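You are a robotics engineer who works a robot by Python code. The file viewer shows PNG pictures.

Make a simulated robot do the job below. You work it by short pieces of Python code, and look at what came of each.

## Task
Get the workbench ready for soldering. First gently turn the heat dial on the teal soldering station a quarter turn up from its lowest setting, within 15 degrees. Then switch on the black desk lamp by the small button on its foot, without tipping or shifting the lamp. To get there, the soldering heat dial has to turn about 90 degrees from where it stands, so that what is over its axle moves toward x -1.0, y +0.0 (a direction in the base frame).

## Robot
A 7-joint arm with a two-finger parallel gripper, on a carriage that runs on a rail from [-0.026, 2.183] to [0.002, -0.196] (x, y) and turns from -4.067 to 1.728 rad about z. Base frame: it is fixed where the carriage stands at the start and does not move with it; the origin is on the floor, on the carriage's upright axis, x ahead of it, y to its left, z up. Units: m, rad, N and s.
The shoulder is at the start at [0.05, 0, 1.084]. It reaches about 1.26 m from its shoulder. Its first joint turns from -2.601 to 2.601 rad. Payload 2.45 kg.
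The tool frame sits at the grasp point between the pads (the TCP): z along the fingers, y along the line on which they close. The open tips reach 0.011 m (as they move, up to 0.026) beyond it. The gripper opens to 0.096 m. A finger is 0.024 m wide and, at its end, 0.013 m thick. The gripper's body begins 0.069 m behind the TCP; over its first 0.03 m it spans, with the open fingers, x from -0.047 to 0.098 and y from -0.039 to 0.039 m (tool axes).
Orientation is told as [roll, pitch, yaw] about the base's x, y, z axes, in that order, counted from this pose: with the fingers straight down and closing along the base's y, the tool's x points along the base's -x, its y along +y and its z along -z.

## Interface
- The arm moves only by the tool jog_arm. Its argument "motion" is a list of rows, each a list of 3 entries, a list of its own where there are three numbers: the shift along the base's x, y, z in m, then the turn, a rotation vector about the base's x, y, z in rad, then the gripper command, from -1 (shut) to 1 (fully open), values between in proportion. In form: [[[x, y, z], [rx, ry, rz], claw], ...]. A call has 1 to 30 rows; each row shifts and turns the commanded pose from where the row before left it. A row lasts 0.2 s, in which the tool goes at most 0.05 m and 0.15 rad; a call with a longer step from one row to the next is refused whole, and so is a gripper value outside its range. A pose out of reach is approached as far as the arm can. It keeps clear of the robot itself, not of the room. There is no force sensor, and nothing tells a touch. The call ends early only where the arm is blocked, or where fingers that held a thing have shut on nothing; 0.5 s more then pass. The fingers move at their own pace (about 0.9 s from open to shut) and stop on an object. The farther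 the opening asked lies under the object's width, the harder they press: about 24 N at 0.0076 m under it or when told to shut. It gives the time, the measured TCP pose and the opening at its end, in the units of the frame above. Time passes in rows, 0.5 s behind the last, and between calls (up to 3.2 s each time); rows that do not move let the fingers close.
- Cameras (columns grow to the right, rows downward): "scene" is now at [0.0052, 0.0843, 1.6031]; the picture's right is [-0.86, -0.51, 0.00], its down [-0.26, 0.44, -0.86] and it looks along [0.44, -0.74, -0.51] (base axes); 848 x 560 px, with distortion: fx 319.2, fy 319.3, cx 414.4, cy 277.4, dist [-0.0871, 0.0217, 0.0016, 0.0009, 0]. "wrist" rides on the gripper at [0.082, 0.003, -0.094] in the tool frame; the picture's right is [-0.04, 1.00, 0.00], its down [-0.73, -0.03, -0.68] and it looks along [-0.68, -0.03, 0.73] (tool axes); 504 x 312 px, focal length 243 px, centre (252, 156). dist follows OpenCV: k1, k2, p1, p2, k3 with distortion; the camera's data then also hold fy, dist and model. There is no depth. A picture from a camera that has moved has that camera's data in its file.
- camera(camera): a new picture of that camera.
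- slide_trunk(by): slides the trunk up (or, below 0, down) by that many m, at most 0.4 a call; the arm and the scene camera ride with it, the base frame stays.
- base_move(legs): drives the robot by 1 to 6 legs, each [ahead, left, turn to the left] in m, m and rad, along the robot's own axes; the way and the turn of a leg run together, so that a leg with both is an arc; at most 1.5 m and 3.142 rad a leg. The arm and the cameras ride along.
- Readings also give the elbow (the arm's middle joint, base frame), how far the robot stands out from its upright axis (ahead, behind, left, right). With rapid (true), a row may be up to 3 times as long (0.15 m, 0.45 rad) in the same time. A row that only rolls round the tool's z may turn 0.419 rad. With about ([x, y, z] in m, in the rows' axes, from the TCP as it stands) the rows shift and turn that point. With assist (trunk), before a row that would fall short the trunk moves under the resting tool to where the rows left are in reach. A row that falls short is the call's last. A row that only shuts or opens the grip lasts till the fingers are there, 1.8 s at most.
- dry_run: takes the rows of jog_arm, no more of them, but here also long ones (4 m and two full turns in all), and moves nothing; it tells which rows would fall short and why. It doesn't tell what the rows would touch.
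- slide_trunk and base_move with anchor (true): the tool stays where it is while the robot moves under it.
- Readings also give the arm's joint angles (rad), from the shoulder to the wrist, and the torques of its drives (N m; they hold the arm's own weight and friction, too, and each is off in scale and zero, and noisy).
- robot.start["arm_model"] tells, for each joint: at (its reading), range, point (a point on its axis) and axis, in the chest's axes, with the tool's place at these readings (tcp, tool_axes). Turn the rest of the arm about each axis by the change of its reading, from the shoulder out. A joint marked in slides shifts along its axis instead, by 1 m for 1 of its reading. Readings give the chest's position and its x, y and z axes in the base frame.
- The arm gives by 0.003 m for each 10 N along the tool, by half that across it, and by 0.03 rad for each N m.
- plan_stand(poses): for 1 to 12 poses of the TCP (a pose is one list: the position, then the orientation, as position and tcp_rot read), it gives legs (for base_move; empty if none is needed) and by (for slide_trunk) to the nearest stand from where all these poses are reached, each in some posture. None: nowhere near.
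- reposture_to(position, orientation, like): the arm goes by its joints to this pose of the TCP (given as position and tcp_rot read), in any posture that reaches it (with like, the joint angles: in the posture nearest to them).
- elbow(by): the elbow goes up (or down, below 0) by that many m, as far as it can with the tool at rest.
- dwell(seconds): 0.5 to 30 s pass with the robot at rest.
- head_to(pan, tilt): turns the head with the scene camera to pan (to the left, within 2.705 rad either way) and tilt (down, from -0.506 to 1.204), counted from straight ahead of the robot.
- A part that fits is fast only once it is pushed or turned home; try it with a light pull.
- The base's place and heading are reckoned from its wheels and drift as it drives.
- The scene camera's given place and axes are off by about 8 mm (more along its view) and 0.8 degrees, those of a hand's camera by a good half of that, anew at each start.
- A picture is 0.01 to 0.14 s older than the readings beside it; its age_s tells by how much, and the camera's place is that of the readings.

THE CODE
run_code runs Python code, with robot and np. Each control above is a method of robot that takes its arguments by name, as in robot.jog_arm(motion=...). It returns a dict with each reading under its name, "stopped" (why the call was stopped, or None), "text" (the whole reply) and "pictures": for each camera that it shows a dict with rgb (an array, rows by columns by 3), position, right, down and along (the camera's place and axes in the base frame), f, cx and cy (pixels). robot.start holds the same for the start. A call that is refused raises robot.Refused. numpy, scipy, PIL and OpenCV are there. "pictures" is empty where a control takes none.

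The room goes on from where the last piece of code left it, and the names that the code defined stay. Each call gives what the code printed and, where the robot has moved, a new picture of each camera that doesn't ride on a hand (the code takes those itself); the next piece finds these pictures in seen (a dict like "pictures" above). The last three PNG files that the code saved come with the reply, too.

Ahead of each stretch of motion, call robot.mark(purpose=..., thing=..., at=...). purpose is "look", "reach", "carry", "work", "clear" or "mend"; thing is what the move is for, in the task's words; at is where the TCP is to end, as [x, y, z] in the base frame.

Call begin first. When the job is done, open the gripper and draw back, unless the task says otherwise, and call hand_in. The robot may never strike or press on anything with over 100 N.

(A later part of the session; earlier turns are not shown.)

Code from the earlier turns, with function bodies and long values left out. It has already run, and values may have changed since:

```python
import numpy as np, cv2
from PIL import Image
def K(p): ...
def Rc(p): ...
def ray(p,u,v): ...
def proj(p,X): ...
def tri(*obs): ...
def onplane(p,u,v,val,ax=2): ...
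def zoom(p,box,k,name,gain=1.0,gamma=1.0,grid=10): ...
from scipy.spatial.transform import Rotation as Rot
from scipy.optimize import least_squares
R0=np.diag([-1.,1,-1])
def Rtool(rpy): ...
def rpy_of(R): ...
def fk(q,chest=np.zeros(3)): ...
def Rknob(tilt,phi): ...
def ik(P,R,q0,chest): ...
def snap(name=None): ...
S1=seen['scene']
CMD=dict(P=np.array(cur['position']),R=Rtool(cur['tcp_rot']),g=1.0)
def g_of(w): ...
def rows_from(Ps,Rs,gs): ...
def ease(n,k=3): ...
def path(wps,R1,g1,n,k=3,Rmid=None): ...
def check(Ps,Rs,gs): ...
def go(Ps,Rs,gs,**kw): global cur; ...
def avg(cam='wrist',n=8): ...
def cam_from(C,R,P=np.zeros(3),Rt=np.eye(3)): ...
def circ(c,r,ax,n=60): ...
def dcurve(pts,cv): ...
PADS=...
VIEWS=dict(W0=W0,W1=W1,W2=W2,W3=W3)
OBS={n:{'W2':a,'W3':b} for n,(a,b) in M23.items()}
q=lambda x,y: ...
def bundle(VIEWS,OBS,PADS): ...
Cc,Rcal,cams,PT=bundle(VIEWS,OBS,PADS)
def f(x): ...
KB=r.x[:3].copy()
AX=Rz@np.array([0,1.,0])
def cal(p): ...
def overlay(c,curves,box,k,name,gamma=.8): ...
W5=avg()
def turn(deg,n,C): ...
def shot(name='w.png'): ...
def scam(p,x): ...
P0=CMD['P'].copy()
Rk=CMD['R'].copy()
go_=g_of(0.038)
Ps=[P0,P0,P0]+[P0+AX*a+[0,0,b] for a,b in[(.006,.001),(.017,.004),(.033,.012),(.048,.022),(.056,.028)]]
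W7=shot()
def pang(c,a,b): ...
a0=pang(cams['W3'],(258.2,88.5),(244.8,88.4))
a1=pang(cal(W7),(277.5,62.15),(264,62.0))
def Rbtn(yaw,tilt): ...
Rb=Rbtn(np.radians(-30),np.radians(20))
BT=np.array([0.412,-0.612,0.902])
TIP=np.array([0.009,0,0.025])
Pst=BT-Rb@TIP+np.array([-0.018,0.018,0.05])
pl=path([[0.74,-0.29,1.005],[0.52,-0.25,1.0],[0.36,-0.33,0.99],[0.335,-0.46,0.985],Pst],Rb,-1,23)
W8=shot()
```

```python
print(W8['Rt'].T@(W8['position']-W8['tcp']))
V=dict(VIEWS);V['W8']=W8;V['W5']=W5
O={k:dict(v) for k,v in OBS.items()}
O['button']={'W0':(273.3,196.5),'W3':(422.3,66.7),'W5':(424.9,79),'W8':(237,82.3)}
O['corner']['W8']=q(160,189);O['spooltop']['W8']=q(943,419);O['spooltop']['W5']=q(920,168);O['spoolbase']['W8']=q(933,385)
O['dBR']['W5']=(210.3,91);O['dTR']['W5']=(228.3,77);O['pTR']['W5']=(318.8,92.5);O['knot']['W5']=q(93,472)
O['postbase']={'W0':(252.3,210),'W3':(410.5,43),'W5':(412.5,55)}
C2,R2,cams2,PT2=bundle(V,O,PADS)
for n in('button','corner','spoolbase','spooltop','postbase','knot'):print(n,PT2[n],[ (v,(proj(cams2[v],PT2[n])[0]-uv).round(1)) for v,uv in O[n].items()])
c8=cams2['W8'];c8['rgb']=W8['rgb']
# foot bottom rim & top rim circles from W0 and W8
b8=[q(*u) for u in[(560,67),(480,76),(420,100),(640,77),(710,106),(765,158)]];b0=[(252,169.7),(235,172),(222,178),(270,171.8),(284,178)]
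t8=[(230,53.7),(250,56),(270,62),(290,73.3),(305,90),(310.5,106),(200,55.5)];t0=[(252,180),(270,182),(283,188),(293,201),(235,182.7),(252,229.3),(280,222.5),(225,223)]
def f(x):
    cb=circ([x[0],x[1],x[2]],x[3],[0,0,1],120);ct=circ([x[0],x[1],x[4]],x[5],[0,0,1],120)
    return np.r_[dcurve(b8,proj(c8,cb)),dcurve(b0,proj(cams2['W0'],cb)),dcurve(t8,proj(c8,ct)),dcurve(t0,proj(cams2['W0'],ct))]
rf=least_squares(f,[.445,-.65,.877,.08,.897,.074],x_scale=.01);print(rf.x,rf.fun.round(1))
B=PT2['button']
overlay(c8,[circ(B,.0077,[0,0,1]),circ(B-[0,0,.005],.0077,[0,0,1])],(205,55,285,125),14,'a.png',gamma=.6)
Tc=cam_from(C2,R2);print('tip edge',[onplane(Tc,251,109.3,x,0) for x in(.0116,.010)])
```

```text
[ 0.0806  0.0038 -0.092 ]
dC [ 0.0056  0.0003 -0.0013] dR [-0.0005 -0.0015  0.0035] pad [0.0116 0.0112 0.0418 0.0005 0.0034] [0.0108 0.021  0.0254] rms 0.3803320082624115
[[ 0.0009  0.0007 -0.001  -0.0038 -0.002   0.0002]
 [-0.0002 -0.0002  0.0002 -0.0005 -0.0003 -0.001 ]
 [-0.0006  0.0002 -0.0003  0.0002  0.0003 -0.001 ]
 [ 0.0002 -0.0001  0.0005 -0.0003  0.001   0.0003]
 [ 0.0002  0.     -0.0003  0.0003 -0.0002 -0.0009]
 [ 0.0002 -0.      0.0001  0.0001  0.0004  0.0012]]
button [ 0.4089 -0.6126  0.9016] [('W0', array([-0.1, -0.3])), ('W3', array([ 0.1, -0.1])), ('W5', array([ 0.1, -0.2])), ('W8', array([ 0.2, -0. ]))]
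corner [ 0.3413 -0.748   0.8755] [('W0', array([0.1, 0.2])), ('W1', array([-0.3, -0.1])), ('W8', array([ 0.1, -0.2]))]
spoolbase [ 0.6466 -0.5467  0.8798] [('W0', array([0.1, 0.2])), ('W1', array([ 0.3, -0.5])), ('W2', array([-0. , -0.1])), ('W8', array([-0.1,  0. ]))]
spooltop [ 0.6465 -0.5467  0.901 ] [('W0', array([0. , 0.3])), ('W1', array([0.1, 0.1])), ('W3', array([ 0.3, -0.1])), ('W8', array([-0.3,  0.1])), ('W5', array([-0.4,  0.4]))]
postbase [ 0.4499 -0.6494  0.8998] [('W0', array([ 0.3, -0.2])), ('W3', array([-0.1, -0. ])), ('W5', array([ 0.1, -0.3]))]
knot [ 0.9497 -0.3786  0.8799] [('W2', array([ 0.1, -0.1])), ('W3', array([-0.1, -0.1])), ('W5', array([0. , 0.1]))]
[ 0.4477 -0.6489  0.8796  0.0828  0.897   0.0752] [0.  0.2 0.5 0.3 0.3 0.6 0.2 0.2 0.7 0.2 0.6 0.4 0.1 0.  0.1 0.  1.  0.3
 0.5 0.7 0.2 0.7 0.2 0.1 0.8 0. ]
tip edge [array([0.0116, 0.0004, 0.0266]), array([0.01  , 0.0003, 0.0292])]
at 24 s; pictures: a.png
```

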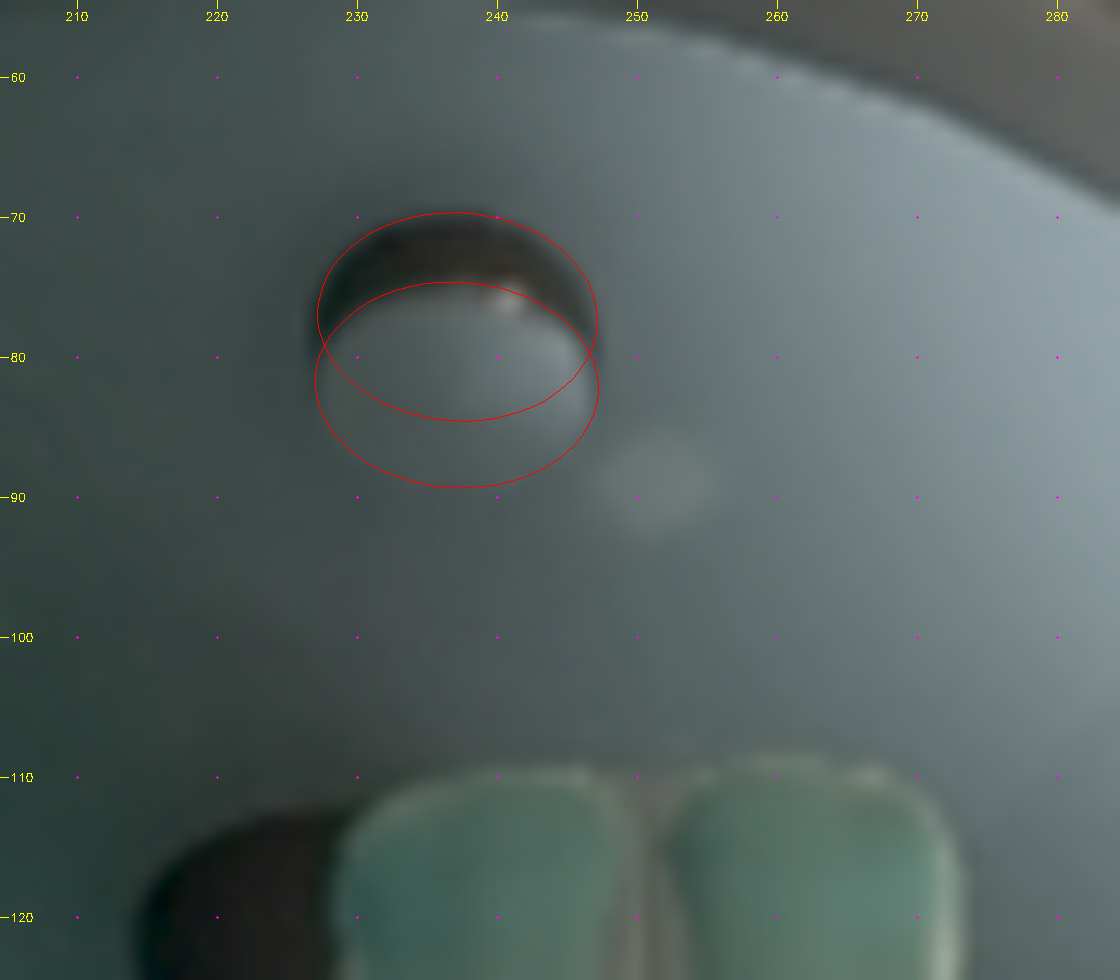

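```python
TIP=np.array([0.0105,0,0.026])
Pc=B-Rb@TIP;P0=CMD['P'].copy()
hs=[.044,.035,.025,.016,.009,.0045,.0015,-.001,-.003,-.0045]
ws=[.15,.45,.78,.96,1,1,1,1,1,1]
Ps=[np.r_[P0[:2]+(Pc-P0)[:2]*w_,Pc[2]+h] for h,w_ in zip(hs,ws)]
robot.mark(purpose='work',thing='small button on the foot of the black desk lamp',at=Ps[-1].tolist())
go(Ps,[Rb]*len(Ps),[-1]*len(Ps))
W9=shot()
overlay(cal(W9),[circ(B,.0077,[0,0,1]),circ(B-[0,0,.0047],.0077,[0,0,1])],(205,75,295,140),12,'a.png',gamma=.6)
```

```text
time: 26.1
position: [0.4097, -0.612, 0.9293]
tcp_rot: [0.001, -0.352, -0.525]
opening: 0.0
joint angles: [1.218, 1.625, 0.209, 0.209, 0.23, -1.36, -0.719]
joint torques: [3.1, 12.14, 1.46, 0.74, -0.45, -0.27, -0.26]
elbow: [0.313, -0.4825, 1.13]
joints allow a turn about the tool's z of: [3.665, -2.269]
trunk travel left (down, up): [-0.589, 0.121]
robot x, y, heading: [0.0011, 0.2479, -0.005]
stands out: [0.441, 0.218, 2.144, 0.891]
chest position: [-0.0042, 0.2528, 1.083]
chest axes: [[1.0, -0.006, 0.0002], [0.006, 1.0, -0.0006], [-0.0002, 0.0006, 1.0]]
head pan, tilt: [-1.04, 0.531]
stopped None err [-0.      0.0011  0.0042] [-0.0007 -0.003  -0.0011]
std 5.950553495847796 [ 0.3163 -0.5533  0.9881] [ 0.3163 -0.5533  0.9881]
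at 26 s; pictures: scene, w.png, a.png
```

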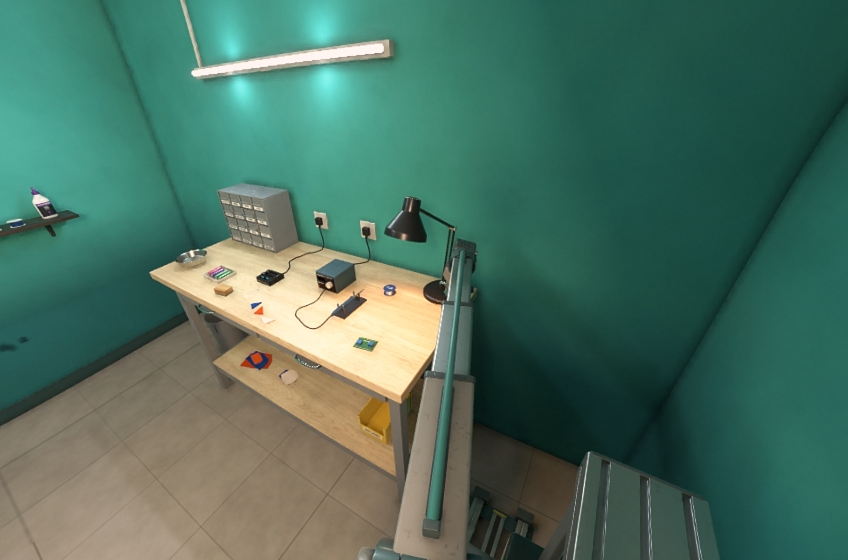

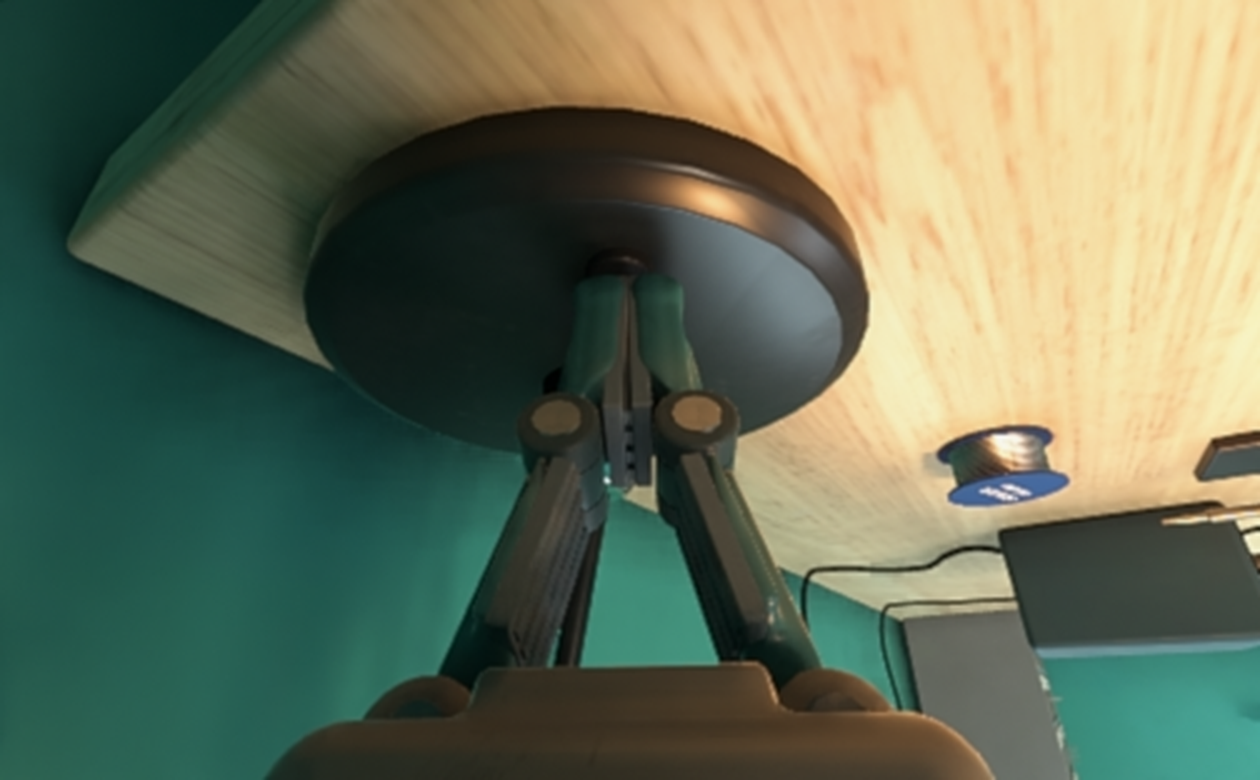

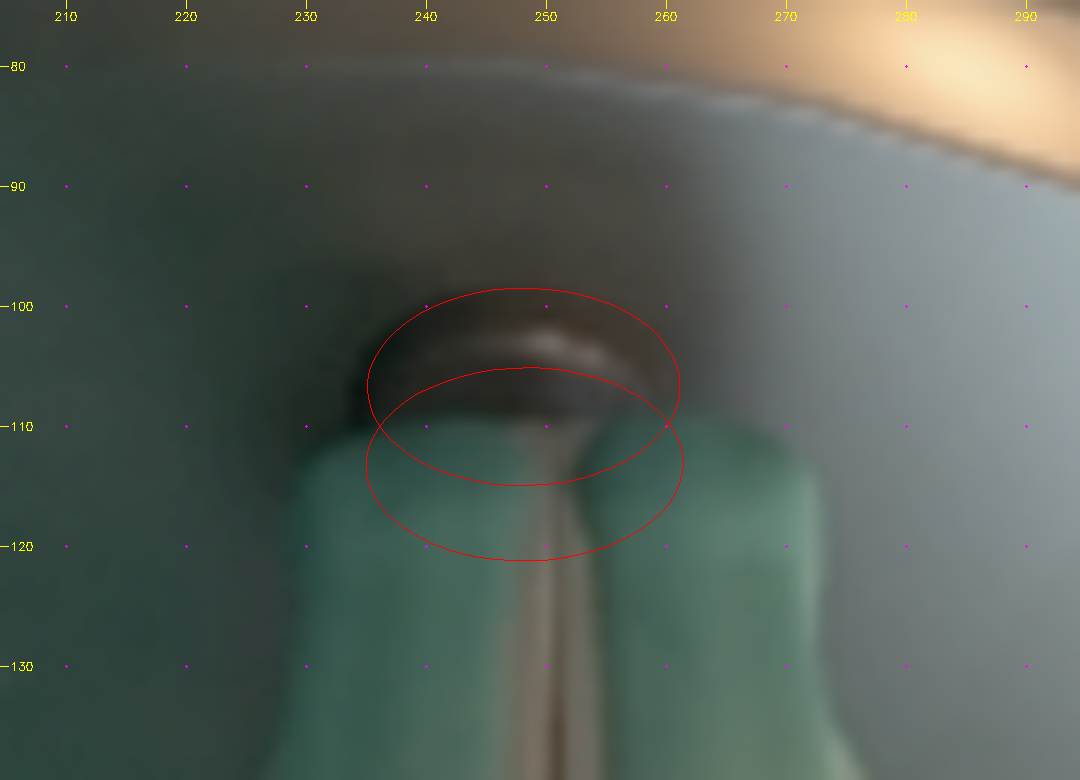

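```python
P0=CMD['P'].copy()
offs=[(0,0,.007),(0,0,.019),(-.007,.006,.036),(-.024,.02,.055),(-.048,.041,.073),(-.075,.065,.088),(-.102,.09,.10),(-.124,.111,.108),(-.138,.124,.112),(-.143,.129,.114)]
gs=[-1,-1,-1,-1,-.5,0,.5,1,1,1]
Ps=[P0+o for o in offs]
print(robot.dry_run(motion=rows_from(Ps,[Rb]*len(Ps),gs))['text'])
robot.mark(purpose='clear',thing='black desk lamp',at=Ps[-1].tolist())
go(Ps,[Rb]*len(Ps),gs)
W10=shot()
x=rf.x
overlay(cal(W10),[circ(B,.0077,[0,0,1]),circ(x[:3],x[3],[0,0,1]),circ([x[0],x[1],x[4]],x[5],[0,0,1])],(180,90,340,200),7,'a.png',gamma=.6)
S9=robot.camera(camera='scene')['pictures']['scene']
Image.fromarray(np.hstack([S1['rgb'][185:360,280:480],S9['rgb'][185:360,280:480]])).resize((1600,700),Image.LANCZOS).save('b.png')
```

```text
every row is in reach
time: 28.6
position: [0.2658, -0.4843, 1.0386]
tcp_rot: [0.002, -0.347, -0.526]
opening: 0.0959
joint angles: [1.347, 1.789, 0.136, 0.136, 0.255, -1.55, -0.803]
joint torques: [3.48, 12.68, 10.03, 7.83, 0.09, 0.1, -0.3]
elbow: [0.1798, -0.3507, 1.2203]
joints allow a turn about the tool's z of: [3.665, -2.094]
trunk travel left (down, up): [-0.589, 0.121]
robot x, y, heading: [0.0011, 0.2479, -0.005]
stands out: [0.316, 0.219, 2.144, 0.794]
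chest position: [-0.004, 0.2523, 1.0829]
chest axes: [[1.0, -0.0061, 0.0], [0.0061, 1.0, 0.0], [0.0, 0.0, 1.0]]
head pan, tilt: [-1.04, 0.531]
stopped None err [-0.0009 -0.0002 -0.0005] [ 0.0027  0.0008 -0.0017]
std 4.585288124377637 [ 0.1726 -0.4256  1.0966] [ 0.1726 -0.4256  1.0966]
at 29 s; pictures: scene, w.png, a.png, b.png
```

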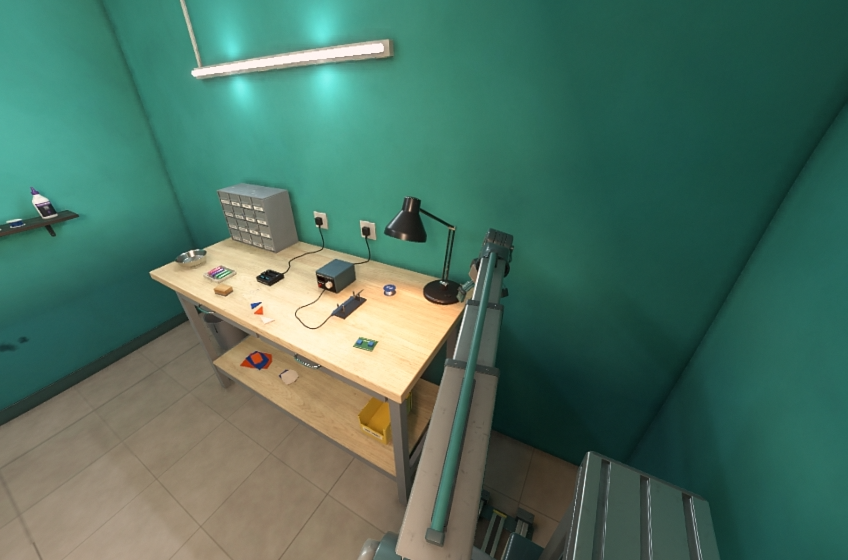

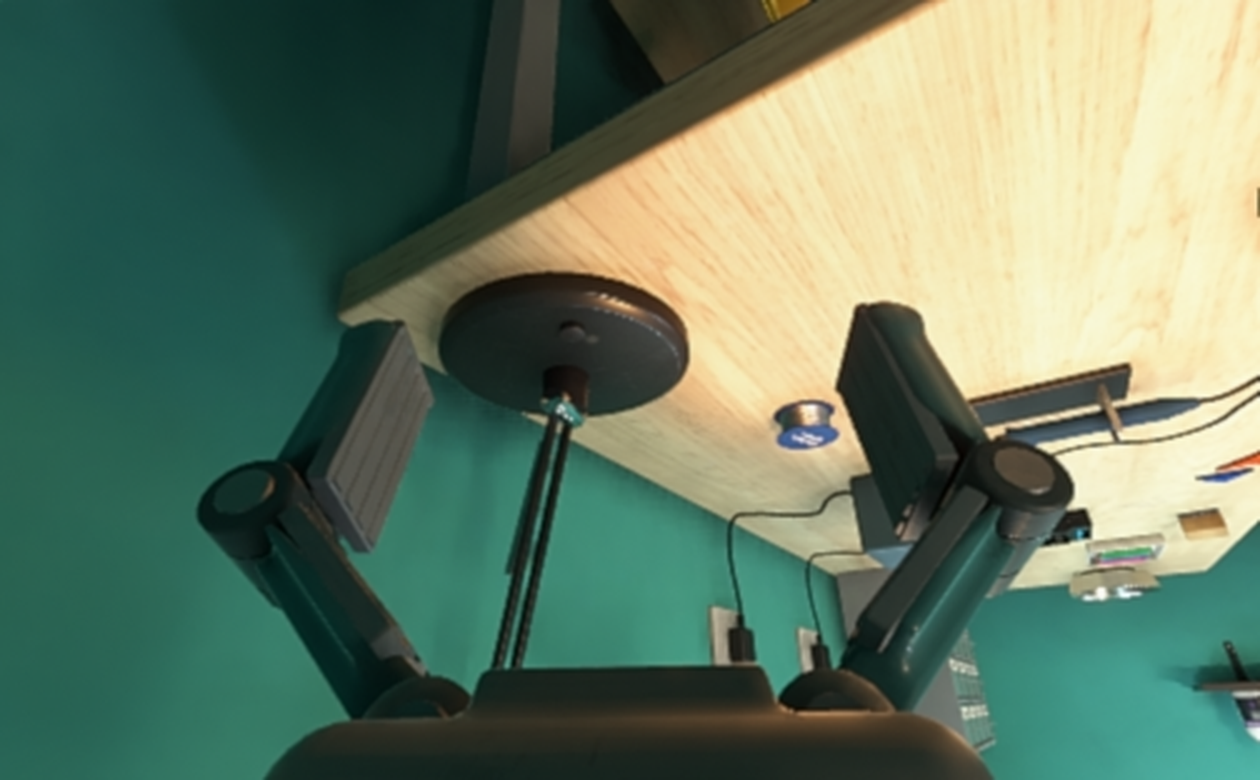

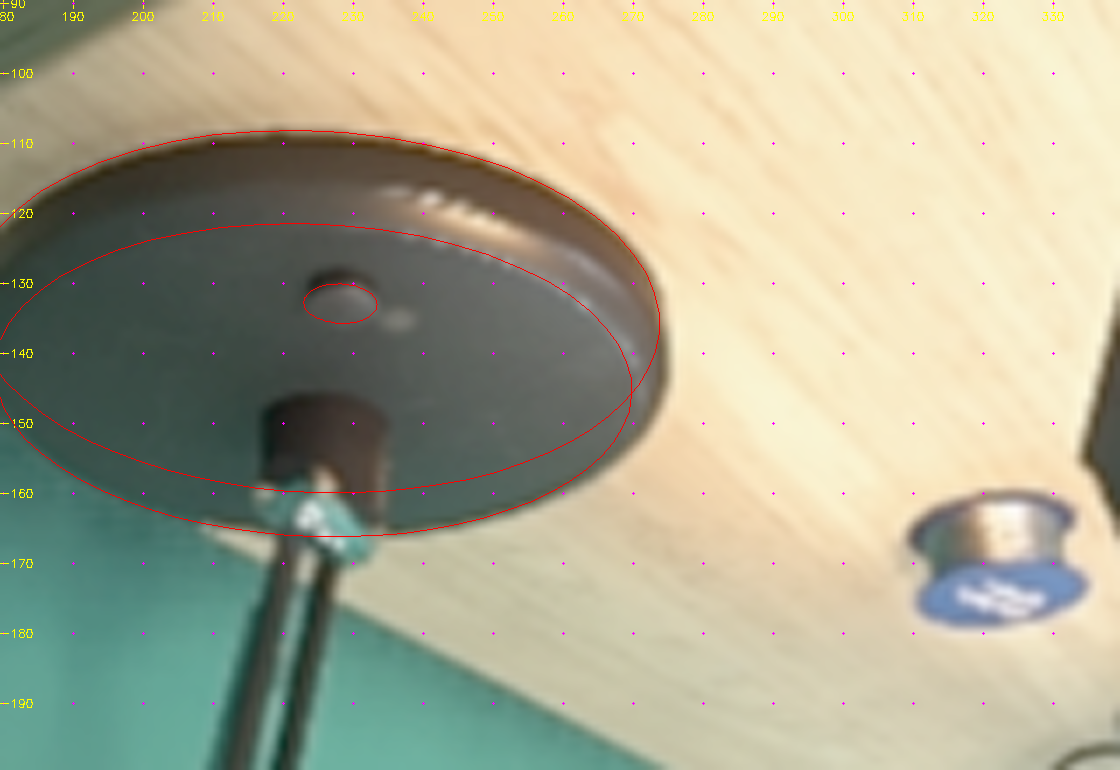

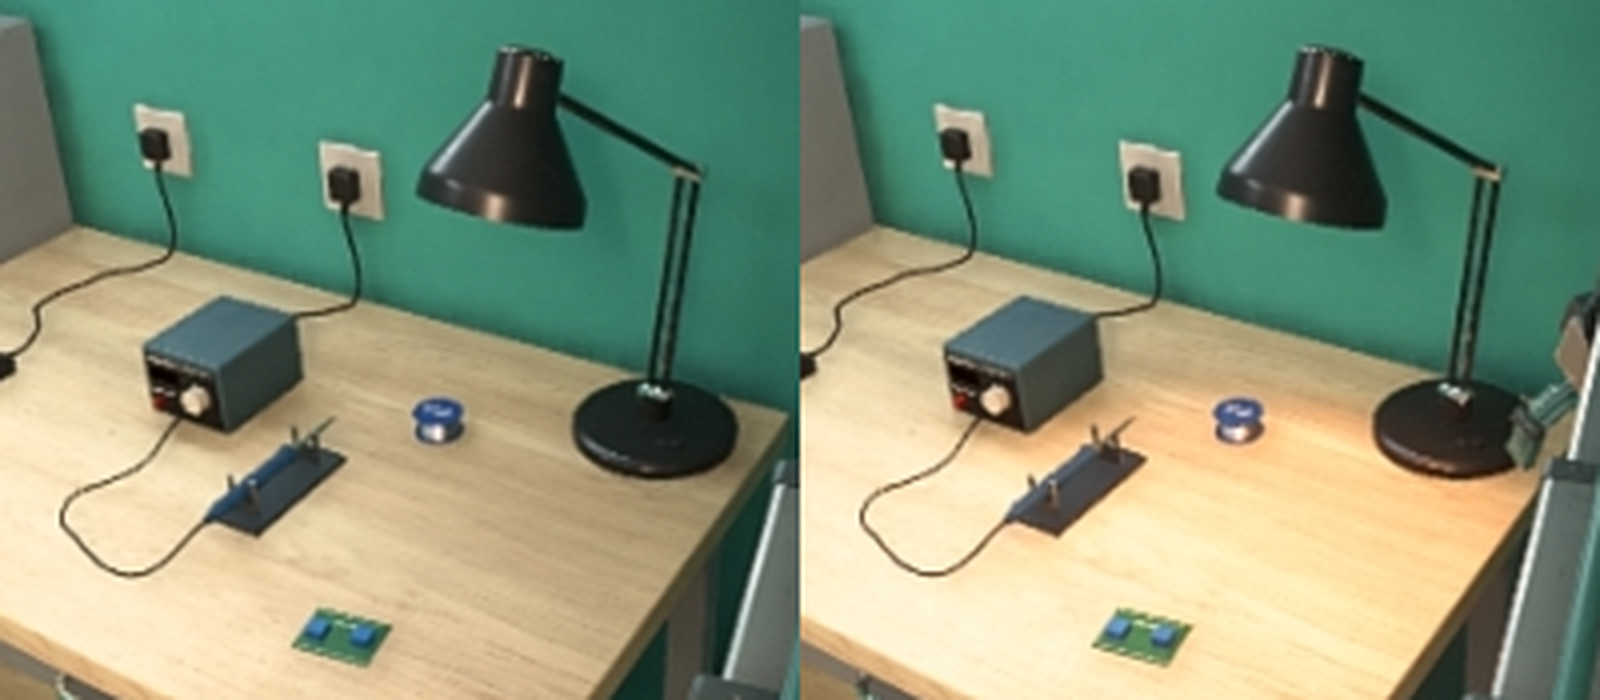

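Request:
hand_in()

```text
Handed in.
```

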